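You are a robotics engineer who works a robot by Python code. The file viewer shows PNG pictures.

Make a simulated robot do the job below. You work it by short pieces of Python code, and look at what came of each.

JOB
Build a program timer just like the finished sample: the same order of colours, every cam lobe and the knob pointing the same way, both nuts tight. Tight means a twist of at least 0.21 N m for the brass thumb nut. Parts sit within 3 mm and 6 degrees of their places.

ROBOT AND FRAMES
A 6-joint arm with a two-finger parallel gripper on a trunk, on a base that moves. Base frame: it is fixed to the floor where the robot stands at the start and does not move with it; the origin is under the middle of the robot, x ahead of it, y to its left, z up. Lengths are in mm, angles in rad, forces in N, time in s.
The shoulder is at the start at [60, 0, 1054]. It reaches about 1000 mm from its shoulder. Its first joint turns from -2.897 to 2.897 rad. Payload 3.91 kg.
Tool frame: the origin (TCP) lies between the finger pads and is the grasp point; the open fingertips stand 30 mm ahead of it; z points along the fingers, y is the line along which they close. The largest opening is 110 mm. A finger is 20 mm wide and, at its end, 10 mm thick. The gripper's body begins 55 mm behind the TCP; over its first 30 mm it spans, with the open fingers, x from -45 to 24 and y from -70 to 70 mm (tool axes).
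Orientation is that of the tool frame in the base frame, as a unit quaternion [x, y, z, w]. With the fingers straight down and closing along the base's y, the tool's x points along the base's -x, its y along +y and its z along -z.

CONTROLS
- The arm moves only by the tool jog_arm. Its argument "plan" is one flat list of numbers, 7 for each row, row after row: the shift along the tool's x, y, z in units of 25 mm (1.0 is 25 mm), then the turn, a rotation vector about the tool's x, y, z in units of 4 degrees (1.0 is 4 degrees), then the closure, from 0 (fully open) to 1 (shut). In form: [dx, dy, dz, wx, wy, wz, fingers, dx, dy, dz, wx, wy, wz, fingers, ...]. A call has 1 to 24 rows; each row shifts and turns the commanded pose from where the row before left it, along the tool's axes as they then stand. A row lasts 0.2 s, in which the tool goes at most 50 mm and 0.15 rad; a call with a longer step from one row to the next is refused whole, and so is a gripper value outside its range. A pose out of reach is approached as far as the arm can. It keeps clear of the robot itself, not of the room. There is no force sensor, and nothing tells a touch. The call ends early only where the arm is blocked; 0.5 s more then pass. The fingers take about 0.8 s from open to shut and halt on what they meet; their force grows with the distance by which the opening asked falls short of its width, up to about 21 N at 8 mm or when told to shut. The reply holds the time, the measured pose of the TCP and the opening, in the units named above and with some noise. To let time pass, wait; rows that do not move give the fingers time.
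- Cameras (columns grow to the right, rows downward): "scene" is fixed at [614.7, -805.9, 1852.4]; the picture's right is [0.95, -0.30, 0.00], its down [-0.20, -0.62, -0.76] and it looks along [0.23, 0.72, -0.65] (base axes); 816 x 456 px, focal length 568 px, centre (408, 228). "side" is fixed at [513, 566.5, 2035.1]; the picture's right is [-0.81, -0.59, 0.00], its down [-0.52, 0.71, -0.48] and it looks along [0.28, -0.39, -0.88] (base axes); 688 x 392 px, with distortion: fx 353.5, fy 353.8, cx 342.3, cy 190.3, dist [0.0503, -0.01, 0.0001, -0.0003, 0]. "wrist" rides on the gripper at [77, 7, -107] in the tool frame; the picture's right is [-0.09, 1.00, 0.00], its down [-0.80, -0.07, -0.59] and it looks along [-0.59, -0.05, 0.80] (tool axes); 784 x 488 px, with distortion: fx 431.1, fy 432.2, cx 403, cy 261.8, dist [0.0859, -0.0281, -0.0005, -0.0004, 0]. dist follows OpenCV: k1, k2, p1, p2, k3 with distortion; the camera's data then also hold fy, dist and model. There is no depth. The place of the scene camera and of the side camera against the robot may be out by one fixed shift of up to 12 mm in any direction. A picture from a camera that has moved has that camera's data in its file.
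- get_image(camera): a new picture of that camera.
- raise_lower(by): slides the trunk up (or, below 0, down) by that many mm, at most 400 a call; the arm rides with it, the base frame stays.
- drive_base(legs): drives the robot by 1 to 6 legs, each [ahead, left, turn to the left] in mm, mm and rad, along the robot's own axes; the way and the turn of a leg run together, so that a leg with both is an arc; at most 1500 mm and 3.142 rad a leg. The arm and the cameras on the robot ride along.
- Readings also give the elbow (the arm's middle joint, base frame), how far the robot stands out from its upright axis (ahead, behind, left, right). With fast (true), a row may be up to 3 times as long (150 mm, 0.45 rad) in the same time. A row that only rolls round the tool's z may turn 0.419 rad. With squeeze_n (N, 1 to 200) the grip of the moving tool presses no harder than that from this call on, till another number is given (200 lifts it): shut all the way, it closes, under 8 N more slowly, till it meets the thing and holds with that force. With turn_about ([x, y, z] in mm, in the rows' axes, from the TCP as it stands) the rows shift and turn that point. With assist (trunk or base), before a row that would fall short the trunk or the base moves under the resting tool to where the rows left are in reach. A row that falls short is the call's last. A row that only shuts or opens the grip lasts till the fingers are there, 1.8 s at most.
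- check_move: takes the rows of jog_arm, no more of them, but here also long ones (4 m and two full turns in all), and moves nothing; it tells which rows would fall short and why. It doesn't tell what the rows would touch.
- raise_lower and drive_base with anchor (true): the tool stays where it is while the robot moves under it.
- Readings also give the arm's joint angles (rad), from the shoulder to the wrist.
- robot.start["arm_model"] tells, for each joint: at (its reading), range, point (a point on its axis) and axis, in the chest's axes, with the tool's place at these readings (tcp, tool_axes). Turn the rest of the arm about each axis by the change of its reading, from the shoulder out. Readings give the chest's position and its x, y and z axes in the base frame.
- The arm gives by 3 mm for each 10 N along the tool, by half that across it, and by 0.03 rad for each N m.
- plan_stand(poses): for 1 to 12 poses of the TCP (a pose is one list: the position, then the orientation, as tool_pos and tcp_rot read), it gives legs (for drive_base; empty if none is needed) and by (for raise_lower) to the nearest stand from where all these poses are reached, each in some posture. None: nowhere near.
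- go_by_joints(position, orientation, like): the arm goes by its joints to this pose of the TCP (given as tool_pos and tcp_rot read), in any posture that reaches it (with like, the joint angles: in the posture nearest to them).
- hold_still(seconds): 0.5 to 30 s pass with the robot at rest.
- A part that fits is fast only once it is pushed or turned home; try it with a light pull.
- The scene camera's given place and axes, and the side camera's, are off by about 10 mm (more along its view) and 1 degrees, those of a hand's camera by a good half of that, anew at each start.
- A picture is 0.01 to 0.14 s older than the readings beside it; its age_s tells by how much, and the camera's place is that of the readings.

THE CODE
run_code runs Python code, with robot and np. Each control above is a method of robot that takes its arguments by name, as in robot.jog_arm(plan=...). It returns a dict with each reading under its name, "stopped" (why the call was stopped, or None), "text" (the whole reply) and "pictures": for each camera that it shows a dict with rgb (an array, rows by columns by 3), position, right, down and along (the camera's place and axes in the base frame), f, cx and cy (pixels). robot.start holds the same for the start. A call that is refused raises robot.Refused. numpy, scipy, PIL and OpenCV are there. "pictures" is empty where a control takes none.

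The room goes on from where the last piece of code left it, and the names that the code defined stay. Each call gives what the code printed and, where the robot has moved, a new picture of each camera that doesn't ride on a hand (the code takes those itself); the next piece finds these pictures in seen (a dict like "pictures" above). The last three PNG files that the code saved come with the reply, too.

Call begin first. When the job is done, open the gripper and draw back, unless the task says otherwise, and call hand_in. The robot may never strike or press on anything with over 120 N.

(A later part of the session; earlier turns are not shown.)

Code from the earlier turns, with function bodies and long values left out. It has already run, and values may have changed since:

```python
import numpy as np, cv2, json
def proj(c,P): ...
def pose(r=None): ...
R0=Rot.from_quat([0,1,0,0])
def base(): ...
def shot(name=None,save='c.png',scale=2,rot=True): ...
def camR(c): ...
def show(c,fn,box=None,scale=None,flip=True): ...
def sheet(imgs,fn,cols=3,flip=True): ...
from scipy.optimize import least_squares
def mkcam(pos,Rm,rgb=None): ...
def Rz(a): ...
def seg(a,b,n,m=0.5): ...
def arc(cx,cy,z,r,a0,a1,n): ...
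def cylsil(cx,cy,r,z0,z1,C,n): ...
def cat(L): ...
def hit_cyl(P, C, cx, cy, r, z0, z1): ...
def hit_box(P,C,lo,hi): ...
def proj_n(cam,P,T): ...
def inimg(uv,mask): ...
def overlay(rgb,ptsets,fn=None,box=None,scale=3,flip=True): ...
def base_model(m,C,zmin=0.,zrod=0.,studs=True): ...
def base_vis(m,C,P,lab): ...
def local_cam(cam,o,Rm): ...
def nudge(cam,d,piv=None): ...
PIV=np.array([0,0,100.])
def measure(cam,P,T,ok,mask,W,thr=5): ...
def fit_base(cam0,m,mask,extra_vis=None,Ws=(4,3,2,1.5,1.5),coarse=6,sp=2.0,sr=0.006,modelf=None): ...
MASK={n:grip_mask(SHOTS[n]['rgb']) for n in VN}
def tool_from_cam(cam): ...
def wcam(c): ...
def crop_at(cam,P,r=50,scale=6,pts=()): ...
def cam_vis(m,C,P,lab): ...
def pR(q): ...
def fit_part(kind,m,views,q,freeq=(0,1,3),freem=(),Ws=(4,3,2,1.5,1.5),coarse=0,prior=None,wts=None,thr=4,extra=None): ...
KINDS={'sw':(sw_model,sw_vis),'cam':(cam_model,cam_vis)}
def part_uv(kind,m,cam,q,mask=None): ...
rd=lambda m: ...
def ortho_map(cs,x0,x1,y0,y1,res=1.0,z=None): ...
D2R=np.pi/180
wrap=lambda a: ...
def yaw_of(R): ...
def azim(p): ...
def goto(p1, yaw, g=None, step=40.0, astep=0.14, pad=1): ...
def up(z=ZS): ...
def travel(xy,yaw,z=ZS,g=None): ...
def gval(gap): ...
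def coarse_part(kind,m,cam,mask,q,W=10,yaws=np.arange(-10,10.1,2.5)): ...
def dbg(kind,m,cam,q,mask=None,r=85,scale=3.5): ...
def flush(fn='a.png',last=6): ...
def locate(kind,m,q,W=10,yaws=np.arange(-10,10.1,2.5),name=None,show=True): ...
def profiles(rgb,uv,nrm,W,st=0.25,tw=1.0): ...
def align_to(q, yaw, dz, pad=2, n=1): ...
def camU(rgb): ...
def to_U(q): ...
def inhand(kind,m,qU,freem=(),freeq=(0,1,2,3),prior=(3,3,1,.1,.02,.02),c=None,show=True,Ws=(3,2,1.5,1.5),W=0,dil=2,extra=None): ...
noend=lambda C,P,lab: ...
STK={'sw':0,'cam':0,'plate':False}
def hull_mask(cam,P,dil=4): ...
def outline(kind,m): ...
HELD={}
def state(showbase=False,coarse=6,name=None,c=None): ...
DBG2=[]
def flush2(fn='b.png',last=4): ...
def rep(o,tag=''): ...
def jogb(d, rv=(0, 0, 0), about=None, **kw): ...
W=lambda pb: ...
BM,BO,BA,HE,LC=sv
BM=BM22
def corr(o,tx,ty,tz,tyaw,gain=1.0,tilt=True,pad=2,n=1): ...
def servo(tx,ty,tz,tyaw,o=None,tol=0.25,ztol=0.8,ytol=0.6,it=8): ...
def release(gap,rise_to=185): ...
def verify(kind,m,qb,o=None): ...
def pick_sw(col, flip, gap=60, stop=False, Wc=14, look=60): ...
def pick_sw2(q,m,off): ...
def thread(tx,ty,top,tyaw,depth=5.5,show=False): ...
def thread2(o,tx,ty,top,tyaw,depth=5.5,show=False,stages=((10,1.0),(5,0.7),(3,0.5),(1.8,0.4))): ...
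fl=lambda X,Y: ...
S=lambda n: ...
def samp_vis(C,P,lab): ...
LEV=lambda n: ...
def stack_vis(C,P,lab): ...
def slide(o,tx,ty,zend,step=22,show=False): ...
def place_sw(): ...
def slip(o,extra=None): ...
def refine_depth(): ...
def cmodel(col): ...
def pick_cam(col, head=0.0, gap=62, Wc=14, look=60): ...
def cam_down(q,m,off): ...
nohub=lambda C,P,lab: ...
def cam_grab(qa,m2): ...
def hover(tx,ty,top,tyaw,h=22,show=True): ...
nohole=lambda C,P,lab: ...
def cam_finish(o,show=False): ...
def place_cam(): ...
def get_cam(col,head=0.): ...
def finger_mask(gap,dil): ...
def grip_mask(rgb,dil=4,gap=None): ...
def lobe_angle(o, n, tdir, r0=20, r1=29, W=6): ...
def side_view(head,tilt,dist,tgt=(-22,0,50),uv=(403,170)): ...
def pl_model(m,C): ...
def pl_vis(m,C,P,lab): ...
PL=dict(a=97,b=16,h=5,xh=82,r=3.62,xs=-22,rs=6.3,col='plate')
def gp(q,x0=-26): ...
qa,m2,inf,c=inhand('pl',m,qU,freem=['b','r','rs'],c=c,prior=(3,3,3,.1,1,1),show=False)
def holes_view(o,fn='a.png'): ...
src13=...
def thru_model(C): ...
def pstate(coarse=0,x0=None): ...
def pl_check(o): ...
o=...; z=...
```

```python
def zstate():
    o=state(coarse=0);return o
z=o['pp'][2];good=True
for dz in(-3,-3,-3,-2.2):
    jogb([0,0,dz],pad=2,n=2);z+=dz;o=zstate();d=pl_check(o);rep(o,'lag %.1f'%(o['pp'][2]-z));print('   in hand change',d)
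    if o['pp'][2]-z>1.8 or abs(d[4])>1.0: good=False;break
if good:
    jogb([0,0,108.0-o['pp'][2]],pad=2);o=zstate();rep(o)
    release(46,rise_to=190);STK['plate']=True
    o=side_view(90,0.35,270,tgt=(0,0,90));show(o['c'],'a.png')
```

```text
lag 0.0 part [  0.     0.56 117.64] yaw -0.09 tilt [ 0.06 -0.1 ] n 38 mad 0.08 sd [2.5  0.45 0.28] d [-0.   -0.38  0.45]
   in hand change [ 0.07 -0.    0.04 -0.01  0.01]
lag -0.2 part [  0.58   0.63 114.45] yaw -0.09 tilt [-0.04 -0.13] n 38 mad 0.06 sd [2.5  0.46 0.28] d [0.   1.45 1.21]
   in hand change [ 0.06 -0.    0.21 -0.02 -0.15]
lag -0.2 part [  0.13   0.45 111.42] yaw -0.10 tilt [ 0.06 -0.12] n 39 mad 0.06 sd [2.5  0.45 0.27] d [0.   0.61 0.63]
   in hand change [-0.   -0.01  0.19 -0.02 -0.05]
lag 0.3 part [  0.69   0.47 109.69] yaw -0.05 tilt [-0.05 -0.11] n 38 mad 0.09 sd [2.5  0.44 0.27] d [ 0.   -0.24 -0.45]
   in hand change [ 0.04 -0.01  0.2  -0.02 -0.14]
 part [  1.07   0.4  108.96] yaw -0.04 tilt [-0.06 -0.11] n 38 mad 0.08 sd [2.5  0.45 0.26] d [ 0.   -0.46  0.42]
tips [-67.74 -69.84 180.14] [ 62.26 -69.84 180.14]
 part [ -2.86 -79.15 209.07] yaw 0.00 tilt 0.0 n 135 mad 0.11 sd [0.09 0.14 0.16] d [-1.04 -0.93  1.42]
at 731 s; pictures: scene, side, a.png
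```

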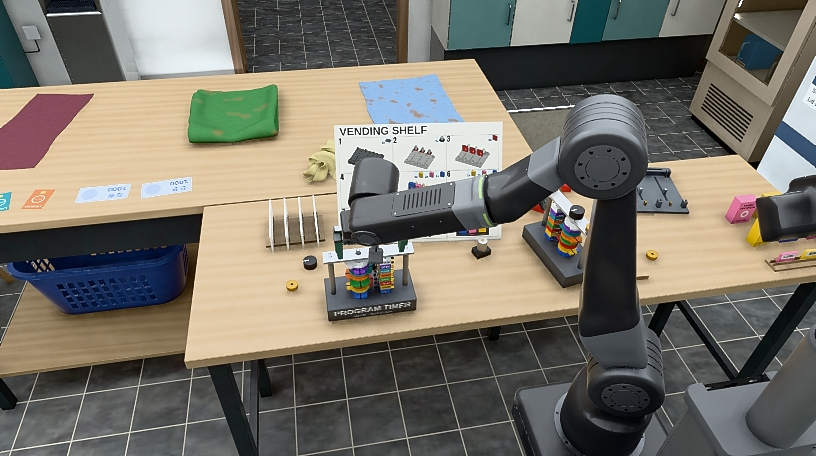

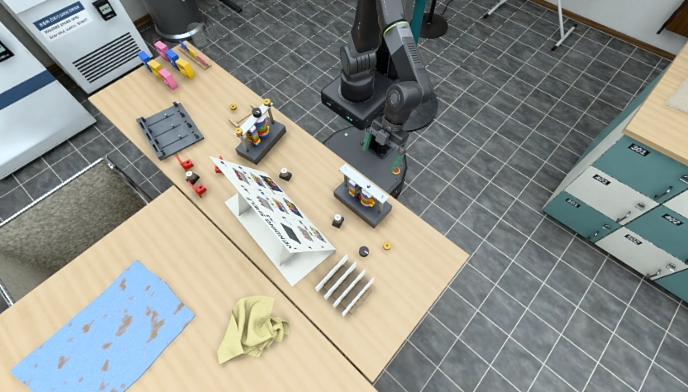

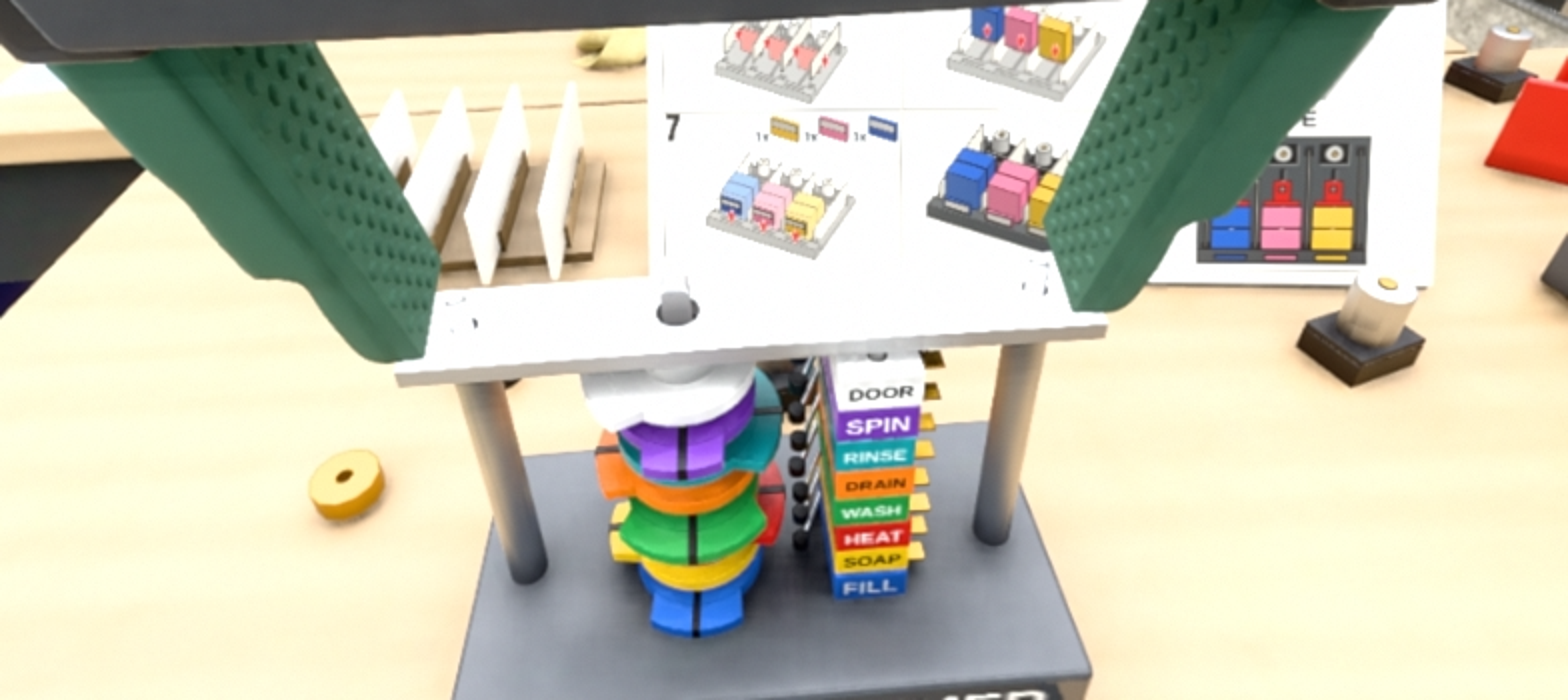

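```python
src14=r'''
def nut_model(m,C):
    R_,h,hb=m['R'],m['h'],m['hb'];L=[];v=[np.array([R_*np.cos(a),R_*np.sin(a)]) for a in (np.arange(13)+.5)*np.pi/6]
    for i in range(12):
        L.append((*seg([*v[i],h],[*v[i+1],h],5,1.),'top'));L.append((*seg([*v[i],hb],[*v[i+1],hb],3,1.),'bot'))
    L.append((*arc(0,0,h,m['r'],0,2*np.pi,20),'hole'))
    return cat(L)
def nut_vis(m,C,P,lab):
    D=C-P;rad=P[:,:2]/np.linalg.norm(P[:,:2],axis=1,keepdims=True);s_=(D[:,:2]*rad).sum(1)/D[:,2]
    return ~((lab=='bot')&(s_<0.25))&~((lab=='top')&(s_>0.02)&(s_<0.1))
def kn_model(m,C):
    R_,h=m['R'],m['h'];L=[(*arc(0,0,h,R_,0,2*np.pi,60),'top'),(*arc(0,0,0,R_,0,2*np.pi,40),'bot')]
    for sg in(1,-1): L.append((*seg([3.5,sg*m['lw'],h+.2],[R_-2,sg*m['lw'],h+.2],12),'line'))
    return cat(L)
def kn_vis(m,C,P,lab):
    D=C-P;rad=P[:,:2]/np.linalg.norm(P[:,:2],axis=1,keepdims=True);s_=(D[:,:2]*rad).sum(1)/D[:,2]
    return ~((lab=='bot')&(s_<0.15))
KINDS['nut']=(nut_model,nut_vis);KINDS['kn']=(kn_model,kn_vis)
def stack_vis(C,P,lab):
    ok=np.ones(len(P),bool)
    if STK['sw']: ok&=~hit_box(P,C,[10,-22.5,-1],[55,22.5,13*STK['sw']+2.5])
    if STK['cam']: ok&=~hit_cyl(P,C,-22,0,31.5,-1,13*STK['cam']+2.5)
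    if STK['plate']:
        ok&=~hit_box(P,C,[-99,-18,106],[99,18,115])&(P[:,2]<106)
    for x_,r_,h_ in STK.get('tops',[]): ok&=~hit_cyl(P,C,x_,0,r_+1.5,113,h_+1.5)
    return ok
'''
open('vis14.py','w').write(src14);exec(src14)
ZB=-42.9
NUT=dict(R=14,h=15,hb=4,r=3.1,col='nut');vs=['c14','c5','c7','c12','c13','c8','b1','b2']
best=None
for y0 in(0,10,20):
    r_=fit_part('nut',NUT,[(LC[n],MASK[n]) for n in vs],[-175,69.8,ZB,y0*D2R,0,0],freeq=(0,1,3),freem=['R','h','hb','r'],Ws=(4,3,2,1.5,1.5));print(r_[0],{k:round(v,2) for k,v in r_[1].items() if k!='col'},r_[2]['mad'])
    if best is None or r_[2]['mad']<best[2]['mad']: best=r_
qn,NUT1,_=best
ims=[crop_at(LC[n],qn[:3]+[0,0,8],r=36,scale=8,pts=[(part_uv('nut',NUT1,LC[n],qn),(255,0,0))]) for n in('c14','b2','c8')]
KN=dict(R=16,h=18,lw=1.2,col='knob');vs=['c14','c3','c7','c8','c9','c10','b1','b3']
qk,KN1,inf=fit_part('kn',KN,[(LC[n],MASK[n]) for n in vs],[-128.5,139,ZB,186*D2R,0,0],freeq=(0,1,3),freem=['R','h','lw'],Ws=(6,4,3,2,1.5,1.5));print(qk,qk[3]/D2R,KN1,inf['mad'])
ims+=[crop_at(LC[n],qk[:3]+[0,0,8],r=36,scale=8,pts=[(part_uv('kn',KN1,LC[n],qk),(255,0,0))]) for n in('c10','b3','c8')]
sheet(ims,'a.png',3,False)
```

```text
[-175.31   69.69  -42.9    -0.16    0.      0.  ] {'R': np.float64(14.36), 'h': np.float64(15.37), 'hb': np.float64(4.8), 'r': np.float64(3.23)} 0.16503795842027721
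[-175.31   69.69  -42.9     0.34    0.      0.  ] {'R': np.float64(14.35), 'h': np.float64(15.37), 'hb': np.float64(4.76), 'r': np.float64(3.23)} 0.16085498634377615
[-175.31   69.69  -42.9     0.35    0.      0.  ] {'R': np.float64(14.35), 'h': np.float64(15.37), 'hb': np.float64(4.78), 'r': np.float64(3.23)} 0.16077135985195806
[-128.76  139.06  -42.9    20.89    0.      0.  ] 1196.819090595994 {'R': np.float64(20.205847156630185), 'h': np.float64(17.82623139473341), 'lw': np.float64(1.7851781092193566), 'col': 'knob'} 0.5024389132845147
at 731 s; pictures: a.png
```

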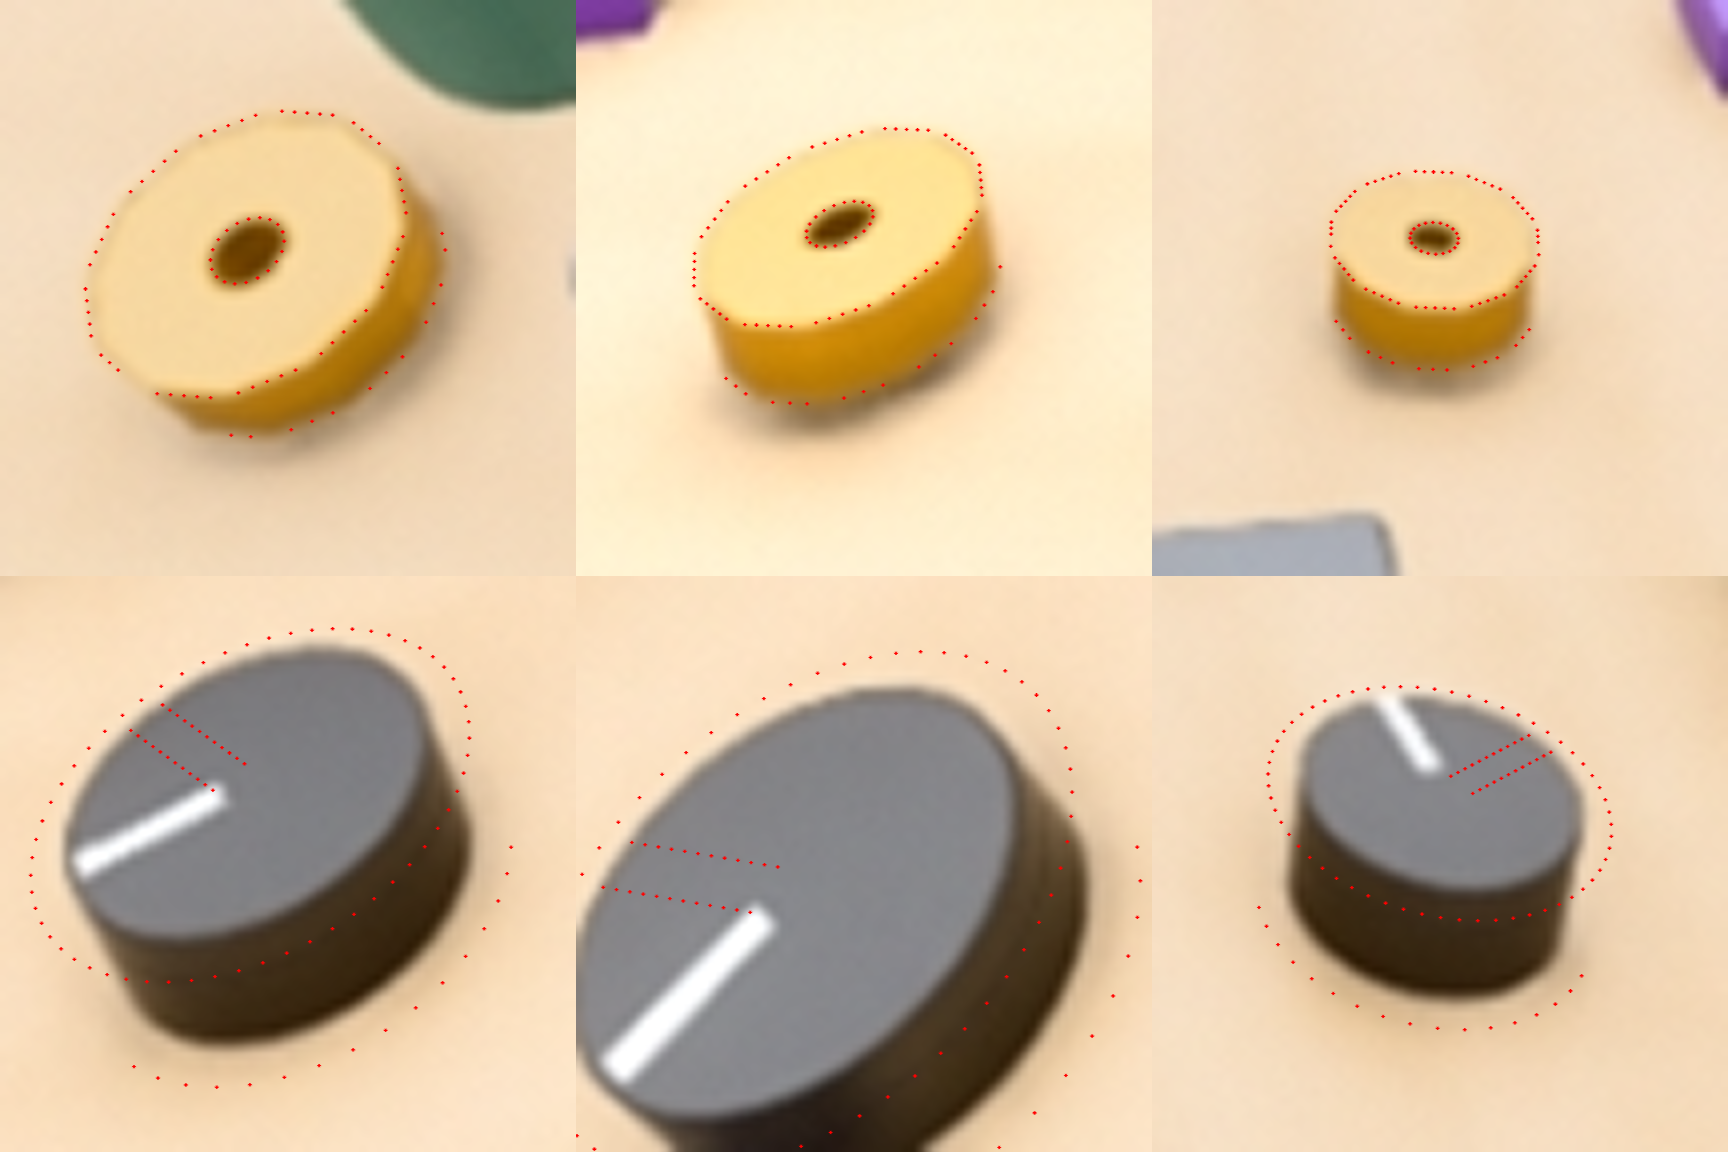

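```python
NUT=dict(R=14.38,h=15.4,hb=4.8,r=3.23,col='nut')
KN=dict(R=17,h=18,lw=1.2,col='knob')
qk,KN1,inf=fit_part('kn',KN,[(LC[n],MASK[n]) for n in vs],[-128.5,139,ZB,186*D2R,0,0],freeq=(0,1,3),freem=['R','h'],Ws=(4,3,2,2,1.5,1.5),prior=[5,5,5,.05,1,1]);print(qk,qk[3]/D2R,KN1,inf['mad'])
KN=dict(KN1)
PV=[]
for head,tilt in((30,0.05),(150,0.05),(90,-0.1)):
    o=side_view(head,tilt,260,tgt=(0,0,90),uv=(403,160));PV.append((o['cam'],o['mask']))
noholes=lambda C,P,lab:lab!='hole'
qp,m_,inf=fit_part('pl',PL,PV,[0,0,108.5,0,0,0],freeq=(0,1,2,3),Ws=(3,2,1.5,1.5),extra=noholes,prior=[2,2,3,.02,1,1]);print(qp,np.degrees(qp[3]),inf['mad'],inf['sd'])
sheet([overlay(c_['rgb'],[(part_uv('pl',PL,c_,qp),(255,0,0))],box=(180,0,630,330),scale=2) for c_,_ in PV]+[cv2.resize(crop_at(LC['c10'],qk[:3]+[0,0,8],r=36,scale=8,pts=[(part_uv('kn',KN,LC['c10'],qk),(255,0,0))]),(900,660))],'a.png',2,False)
```

```text
[-129.04  139.6   -42.9     3.23    0.      0.  ] 184.95901164456836 {'R': np.float64(16.64997367189849), 'h': np.float64(19.302439767364266), 'lw': 1.2, 'col': 'knob'} 0.17264880747398464
tips [-59.79  42.76 190.45] [  5.21 -69.83 190.45]
 part [-27.49  -9.71 220.25] yaw 0.00 tilt 0.0 n 30 mad 0.26 sd [1.42 0.46 2.16] d [0.26 5.08 0.15]
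tips [ -7.13 -73.16 190.45] [ 57.87  39.43 190.45]
 part [ 24.99 -18.25 217.74] yaw 0.00 tilt 0.0 n 10 mad 0.04 sd [1.04 3.27 1.78] d [-1.61 -1.11 -3.27]
tips [-66.92 -15.05 193.87] [ 63.08 -15.05 193.87]
 part [ -2.   -10.95 222.91] yaw 0.00 tilt 0.0 n 52 mad 0.12 sd [0.42 0.31 0.26] d [ 0.99  0.01 -0.11]
[  0.59   0.79 108.03  -0.     0.     0.  ] -0.023363172093287282 0.19225895938739007 [0.08 0.06 0.11 0.  ]
at 743 s; pictures: scene, side, a.png
```

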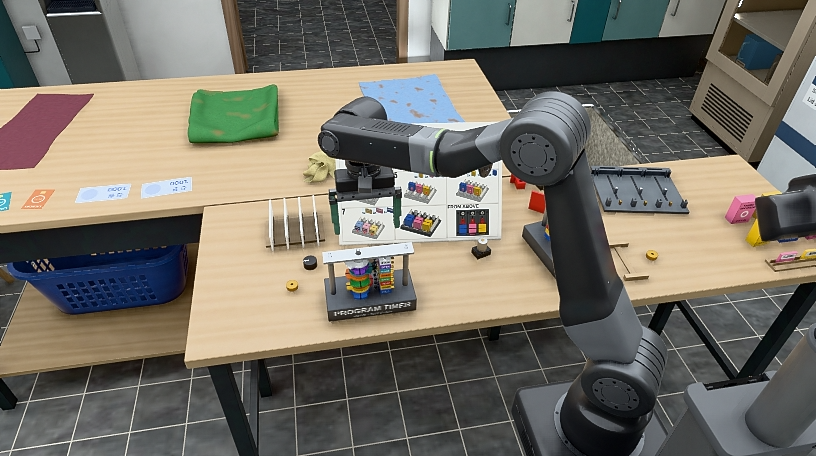

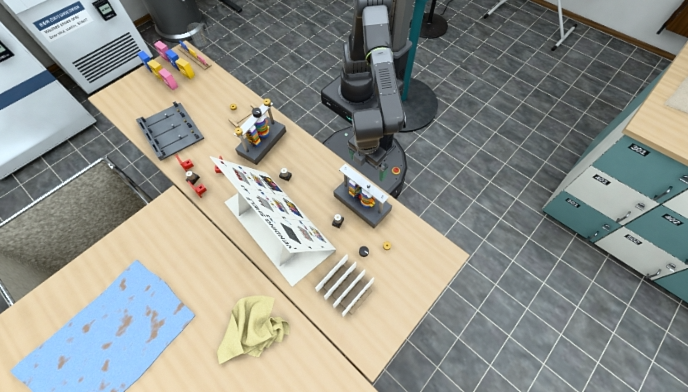

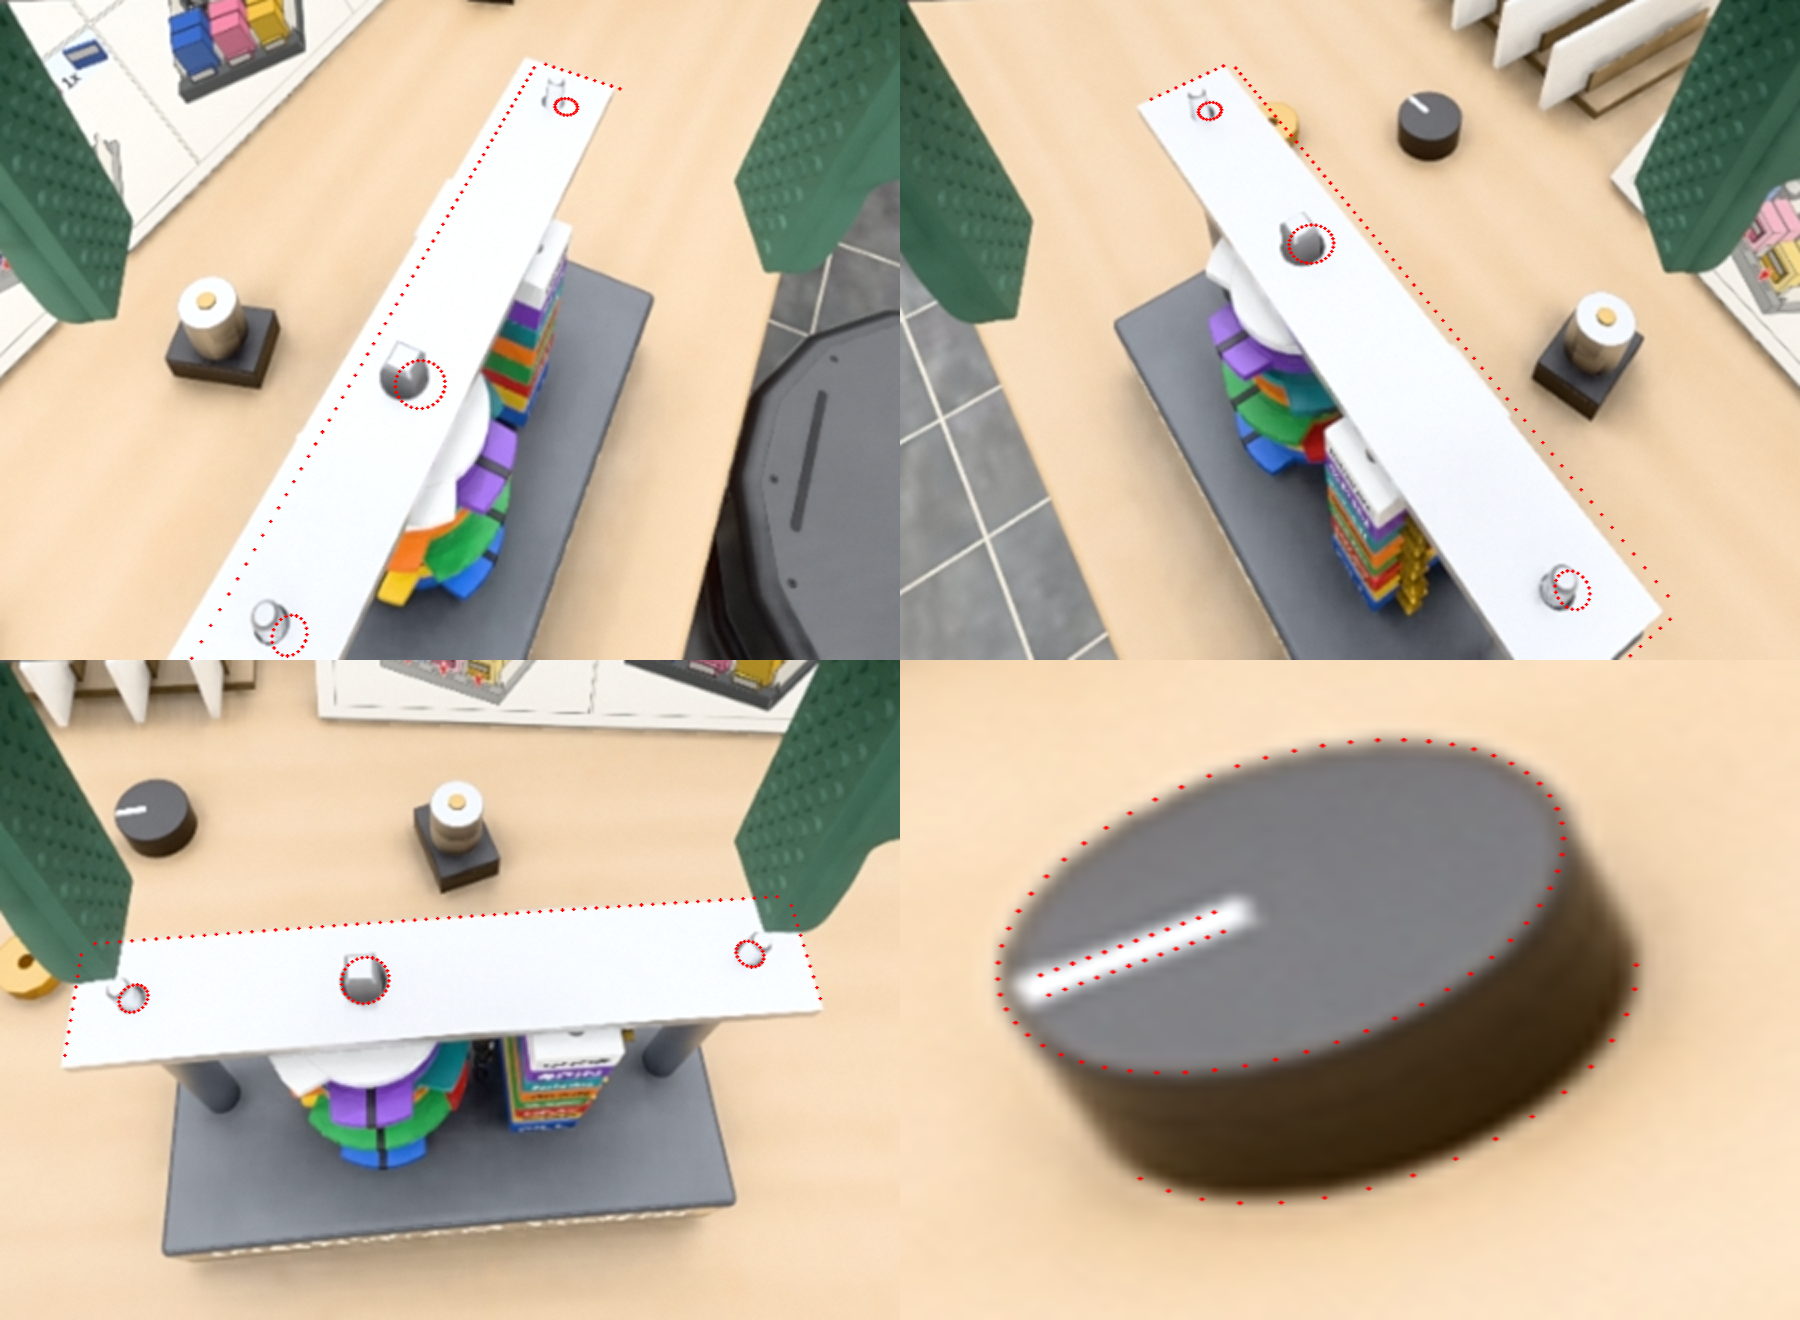

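```python
print(pose()[0],base())
PV=[]
for x_,z_ in[(82,200),(82,165),(30,175),(-22,170)]:
    goto(W([x_,0,z_+0]),BA+np.pi/2,pad=3,step=25)
    o=state(True);rep(o);PV.append(o)
flush2()
show(PV[1]['c'],'a.png')
```

```text
[ 807.8   40.5 1114.8] [1135.2  -451.6     1.44]
 part [ 82.79   1.1  199.2 ] yaw 0.00 tilt 0.0 n 45 mad 0.15 sd [0.3  0.3  0.37] d [ 1.39  0.66 -1.12]
 part [ 83.23   0.49 163.76] yaw 0.00 tilt 0.0 n 50 mad 0.16 sd [0.26 0.29 0.29] d [ 0.35  0.26 -0.18]
 part [ 29.87   0.05 175.95] yaw 0.00 tilt 0.0 n 63 mad 0.12 sd [0.34 0.21 0.2 ] d [-0.79 -0.24 -0.4 ]
 part [-22.62  -0.82 169.55] yaw 0.00 tilt 0.0 n 62 mad 0.10 sd [0.31 0.21 0.19] d [ 1.02  0.16 -0.14]
at 749 s; pictures: scene, side, b.png, a.png
```

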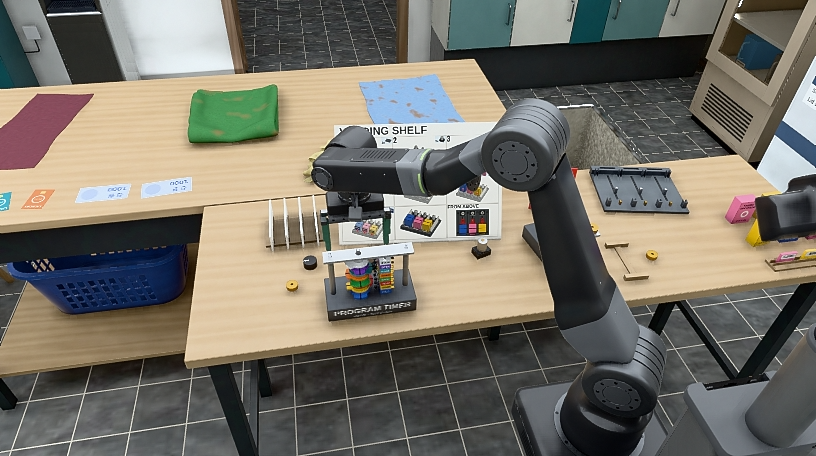

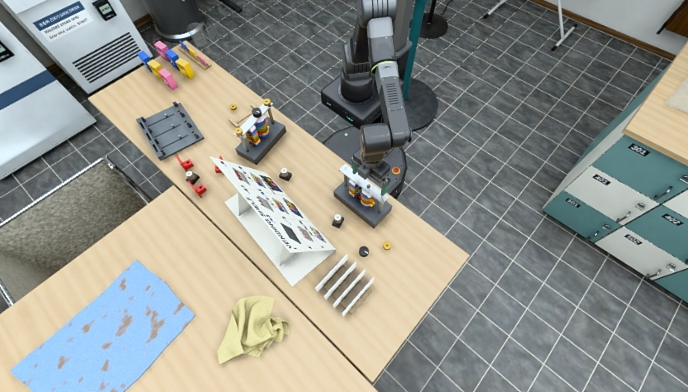

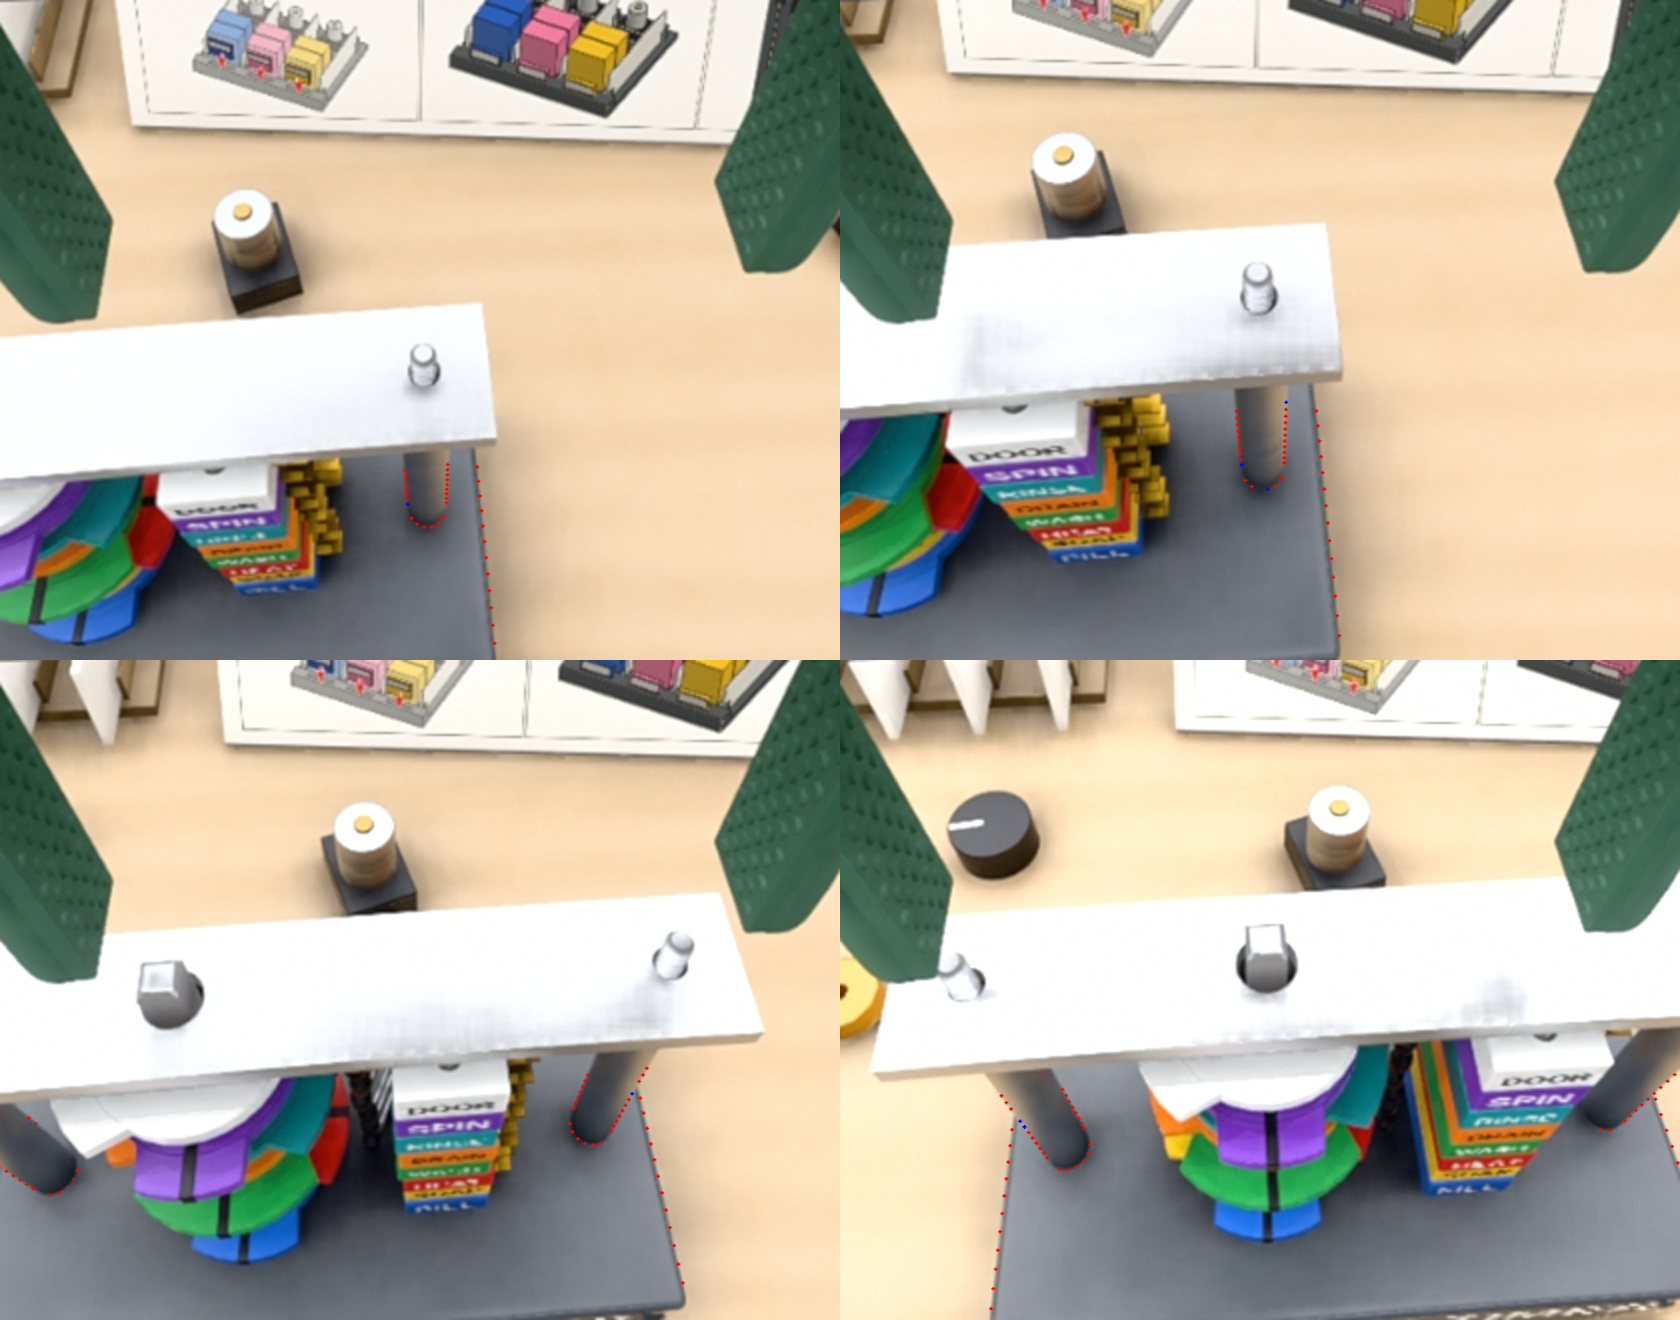

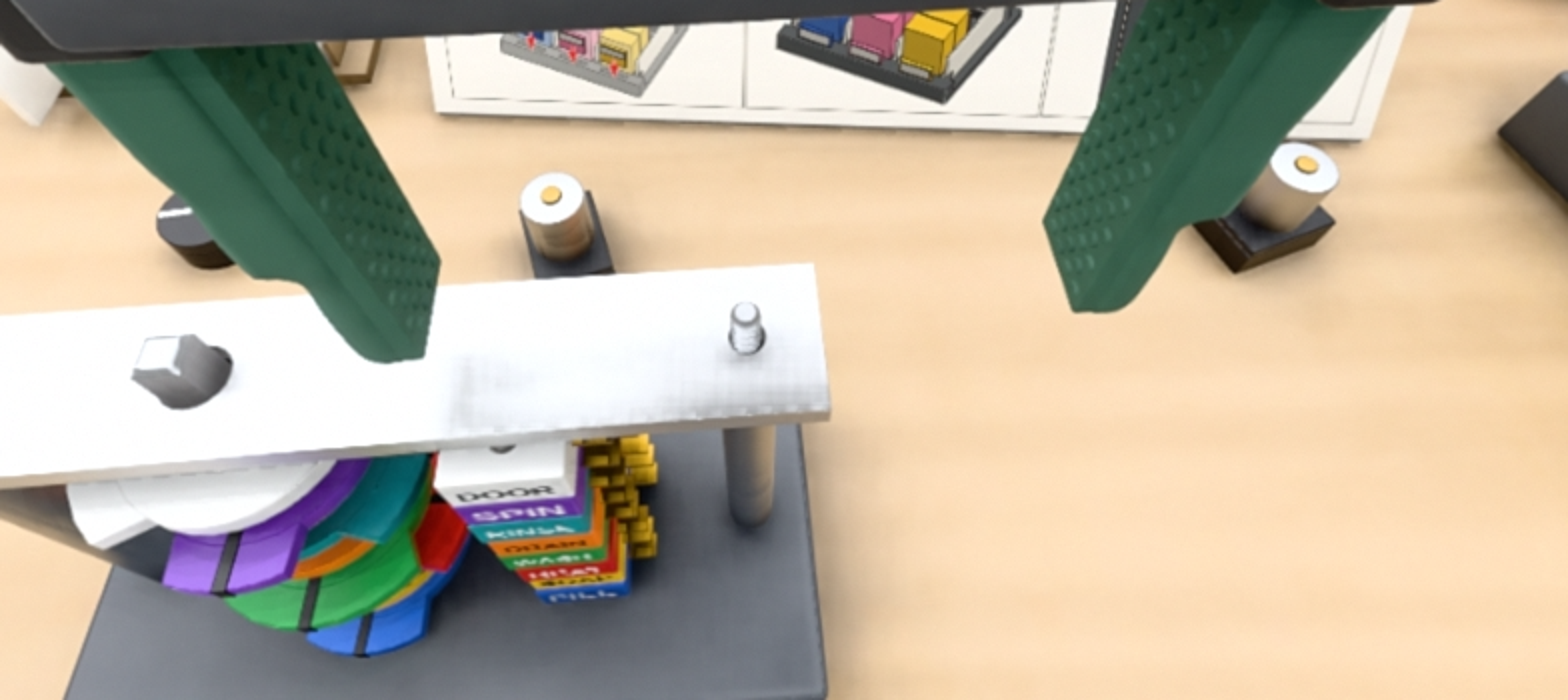

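```python
for x_,y_,z_ in[(-82,0,168),(-82,-25,195),(0,-40,215)]:
    goto(W([x_,y_,z_+0]),BA+np.pi/2,pad=3,step=25)
    o=state();rep(o);PV.append(o)
src='''
PM=dict(xl=-96.4,xr=97.6,yb=16.7,yf=-15.3,ya=0.,zt=113.3,zb=108.3,zs=124.6,rt=2.12,rs=3.0,wt=2.9,ws=4.0)
def full_model(C,m=None):
    m=m or PM
    P,T,lab=base_model(BM,C);k=np.isin(lab,['eB','eF','eL','eR','postL','postR','pfootL','pfootR']);L=[(P[lab==l],T[lab==l],l) for l in np.unique(lab[k])]
    Ra=Rz(m['ya']);xl,xr,yb,yf,zt,zb=[m[k] for k in('xl','xr','yb','yf','zt','zb')]
    def S(a,b,n,l):
        P,T=seg(a,b,n,1.);L.append((P@Ra.T,T@Ra.T,l))
    S([xl,yb,zt],[xr,yb,zt],60,'Qbt');S([xl,yf,zt],[xr,yf,zt],60,'Qft');S([xl,yf,zb],[xr,yf,zb],40,'Qfb');S([xl,yb,zb],[xr,yb,zb],40,'Qbb')
    S([xl,yf,zt],[xl,yb,zt],20,'Qlt');S([xr,yf,zt],[xr,yb,zt],20,'Qrt')
    for x,nm in((-82,'l'),(82,'r')):
        L.append((*arc(x,0,m['zs'],m['rt'],0,2*np.pi,12),'Ut'+nm))
        a=np.arctan2(C[1],C[0]-x);L.append((*arc(x,0,m['zs']-0.9,m['rs'],a+np.pi-1.6,a+np.pi+1.6,10),'Uc'+nm))
        L.append((*cylsil(x,0,m['rs'],117.5,m['zs']-1.5,C,4),'Us'+nm))
    cs=[(1,1),(-1,1),(-1,-1),(1,-1)];w=m['wt'];w2=m['ws']
    for i,(a,b) in enumerate(cs):
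        a2,b2=cs[(i+1)%4];L.append((*seg([-22+a*w2,b*w2,m['zs']-1.2],[-22+a2*w2,b2*w2,m['zs']-1.2],6,1.),'Vc%dx'%i))
        L.append((*seg([-22+a*w2,b*w2,118.5],[-22+a*w2,b*w2,m['zs']-1.6],4,1.),'Vv%dx'%i))
    return cat(L)
def stack_vis(C,P,lab):
    ok=np.ones(len(P),bool);st=lambda e:np.char.startswith(lab,e);top=st('Q')|st('U')|st('V')
    ok&=top|~hit_box(P,C,[10,-22.5,-1],[55,22.5,13*8+2.5])
    ok&=top|~hit_cyl(P,C,-22,0,31.5,-1,13*8+2.5)
    ok&=top|(~hit_box(P,C,[-99,-18,106],[99,18,115])&(P[:,2]<106))
    h=C[2]-113
    ok&=~((lab=='Qfb')&(C[1]>-16-0.2*h))&~((lab=='Qbb')&(C[1]<16+0.2*h))
    ok&=~((lab=='Qft')&(C[1]<-16)&(C[1]>-16-0.2*h))&~((lab=='Qbt')&(C[1]>16)&(C[1]<16+0.2*h))
    ok&=~((lab=='Qlt')&(C[0]<-97)&(C[0]>-97-0.2*h))&~((lab=='Qrt')&(C[0]>97)&(C[0]<97+0.2*h))
    ok&=~(((lab=='Qfb')|(lab=='Qbb'))&(P[:,0]>-60)&(P[:,0]<60))
    for x_ in(-82,82,-22): ok&=~(st('Q')&hit_cyl(P,C,x_,0,7 if x_==-22 else 4.5,113,126.5))
    d=C-np.array([-22,0,0]);fv=[d[1]>4,d[0]<-4,d[1]<-4,d[0]>4]
    for i in range(4):
        ok[lab=='Vv%dx'%i]&=(fv[i]!=fv[i-1]);ok[lab=='Vc%dx'%i]&=(not fv[i])
    ok&=~st('Ut')
    for x_,r_,h_ in STK.get('tops',[]):
        ok&=~hit_cyl(P,C,x_,0,r_+1.5,113,h_+1.5)&~((st('U')|st('V'))&(abs(P[:,0]-x_)<10))
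    return ok
'''
open('vis15.py','w').write(src);exec(src)
def bundle(views,free,Ws=(3,2,1.5,1.5)):
    global PM
    cams=[o['cam'] for o in views];c0=[local_cam(wcam(o['c']),BO,Rz(BA)) for o in views];ds=[o['inf']['d'].copy() for o in views]
    for Wd in Ws:
        D=[]
        for o,c_,d in zip(views,c0,ds):
            cam=nudge(c_,d,PIV);C=cam['position'];P,T,lab=full_model(C);ok=base_vis(BM,C,P,lab)|np.isin(lab.astype('U1'),['Q','U','V']);ok&=stack_vis(C,P,lab)
            idx,q,nr,w=measure(cam,P,T,ok,o['mask'],Wd);D.append((C,idx,q,nr,w,lab[idx]))
        def f(z,raw=False):
            m=dict(PM);m.update(zip(free,z[:len(free)]));r=[];rr=[]
            for i,(C,idx,q,nr,w,_) in enumerate(D):
                d=z[len(free)+6*i:][:6];e=((proj(nudge(c0[i],d,PIV),full_model(C,m)[0][idx])-q)*nr).sum(1);rr.append(e);r+=[e*w/.5,d[:3]/2.5,d[3:]/.004]
            return rr if raw else np.concatenate(r)
        z=np.r_[[PM[k] for k in free],np.concatenate(ds)]
        s=least_squares(f,z,loss='cauchy',f_scale=max(Wd/2,1),x_scale='jac',max_nfev=12);PM.update(zip(free,s.x[:len(free)]));ds=list(s.x[len(free):].reshape(-1,6))
    rr=f(s.x,True);lab=np.concatenate([d[5] for d in D]);e=np.concatenate(rr)
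    print({k:round(float(v),3) for k,v in PM.items()})
    for l in np.unique(lab): print(l,(lab==l).sum(),'%.2f %.2f'%(np.median(e[lab==l]),np.median(abs(e[lab==l]))),end=' | ')
    print();print(np.array(ds)[:,:3],np.array(ds)[:,3:]*1000)
    return [nudge(c_,d,PIV) for c_,d in zip(c0,ds)],D
cams,D=bundle(PV,['xl','xr','yb','yf','ya','zt','zb','rs','ws'])
for i in(1,3,4,5):
    P=full_model(cams[i]['position'])[0][D[i][1]];u,v=proj(cams[i],np.array([[[82,0,113],[-22,0,113],[-82,0,113],[-82,0,113]][(1,3,4,5).index(i)]],float))[0]
    DBG2.append(overlay(PV[i]['c']['rgb'],[(proj(cams[i],P),(255,0,0))],box=(u-80,v-60,u+80,v+60),scale=5))
flush2()
```

```text
part [-81.74   0.11 168.31] yaw 0.00 tilt 0.0 n 50 mad 0.16 sd [0.25 0.58 0.32] d [ 0.9  -0.68  0.35]
 part [-80.3  -25.39 194.58] yaw 0.00 tilt 0.0 n 71 mad 0.11 sd [0.21 0.24 0.28] d [-1.13 -0.31  0.1 ]
 part [ -1.51 -40.05 215.01] yaw 0.00 tilt 0.0 n 87 mad 0.11 sd [0.24 0.21 0.21] d [ 0.23  0.6  -1.18]
{'xl': -96.774, 'xr': 97.192, 'yb': 16.35, 'yf': -15.71, 'ya': -0.001, 'zt': 113.734, 'zb': 108.249, 'zs': 124.6, 'rt': 2.12, 'rs': 2.801, 'wt': 2.9, 'ws': 3.975}
Qbt 330 0.00 0.16 | Qfb 83 0.00 0.17 | Qft 382 0.01 0.18 | Qlt 70 0.05 0.15 | Qrt 88 -0.00 0.10 | Ucl 24 0.18 0.21 | Ucr 39 0.26 0.28 | Usl 26 0.03 0.30 | Usr 42 0.12 0.29 | Vc0x 32 -0.31 0.31 | Vc1x 24 -0.15 0.36 | Vc3x 10 -0.08 0.14 | Vv0x 16 0.16 0.19 | Vv1x 12 -0.27 0.27 | Vv2x 16 -0.10 0.11 | Vv3x 12 -0.16 0.19 | eL 73 -0.06 0.11 | eR 80 0.01 0.11 | pfootL 30 -0.00 0.16 | pfootR 25 0.16 0.21 | postL 112 -0.04 0.26 | postR 99 -0.02 0.24 | 
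[[ 1.38  0.49 -0.8 ]
 [ 0.34  0.08  0.05]
 [-0.87 -0.4  -0.44]
 [ 1.04  0.1  -0.37]
 [ 0.83 -0.95  0.6 ]
 [-1.08 -0.11 -0.16]
 [ 0.23  0.74 -1.35]] [[ 3.17 -0.76  0.74]
 [ 2.77  0.18  0.06]
 [-0.8  -2.29 -1.12]
 [-1.01 -0.9  -1.5 ]
 [ 2.05 -2.03 -2.18]
 [-3.81  0.87  0.43]
 [-4.36 -3.04 -0.05]]
at 753 s; pictures: scene, side, b.png
```

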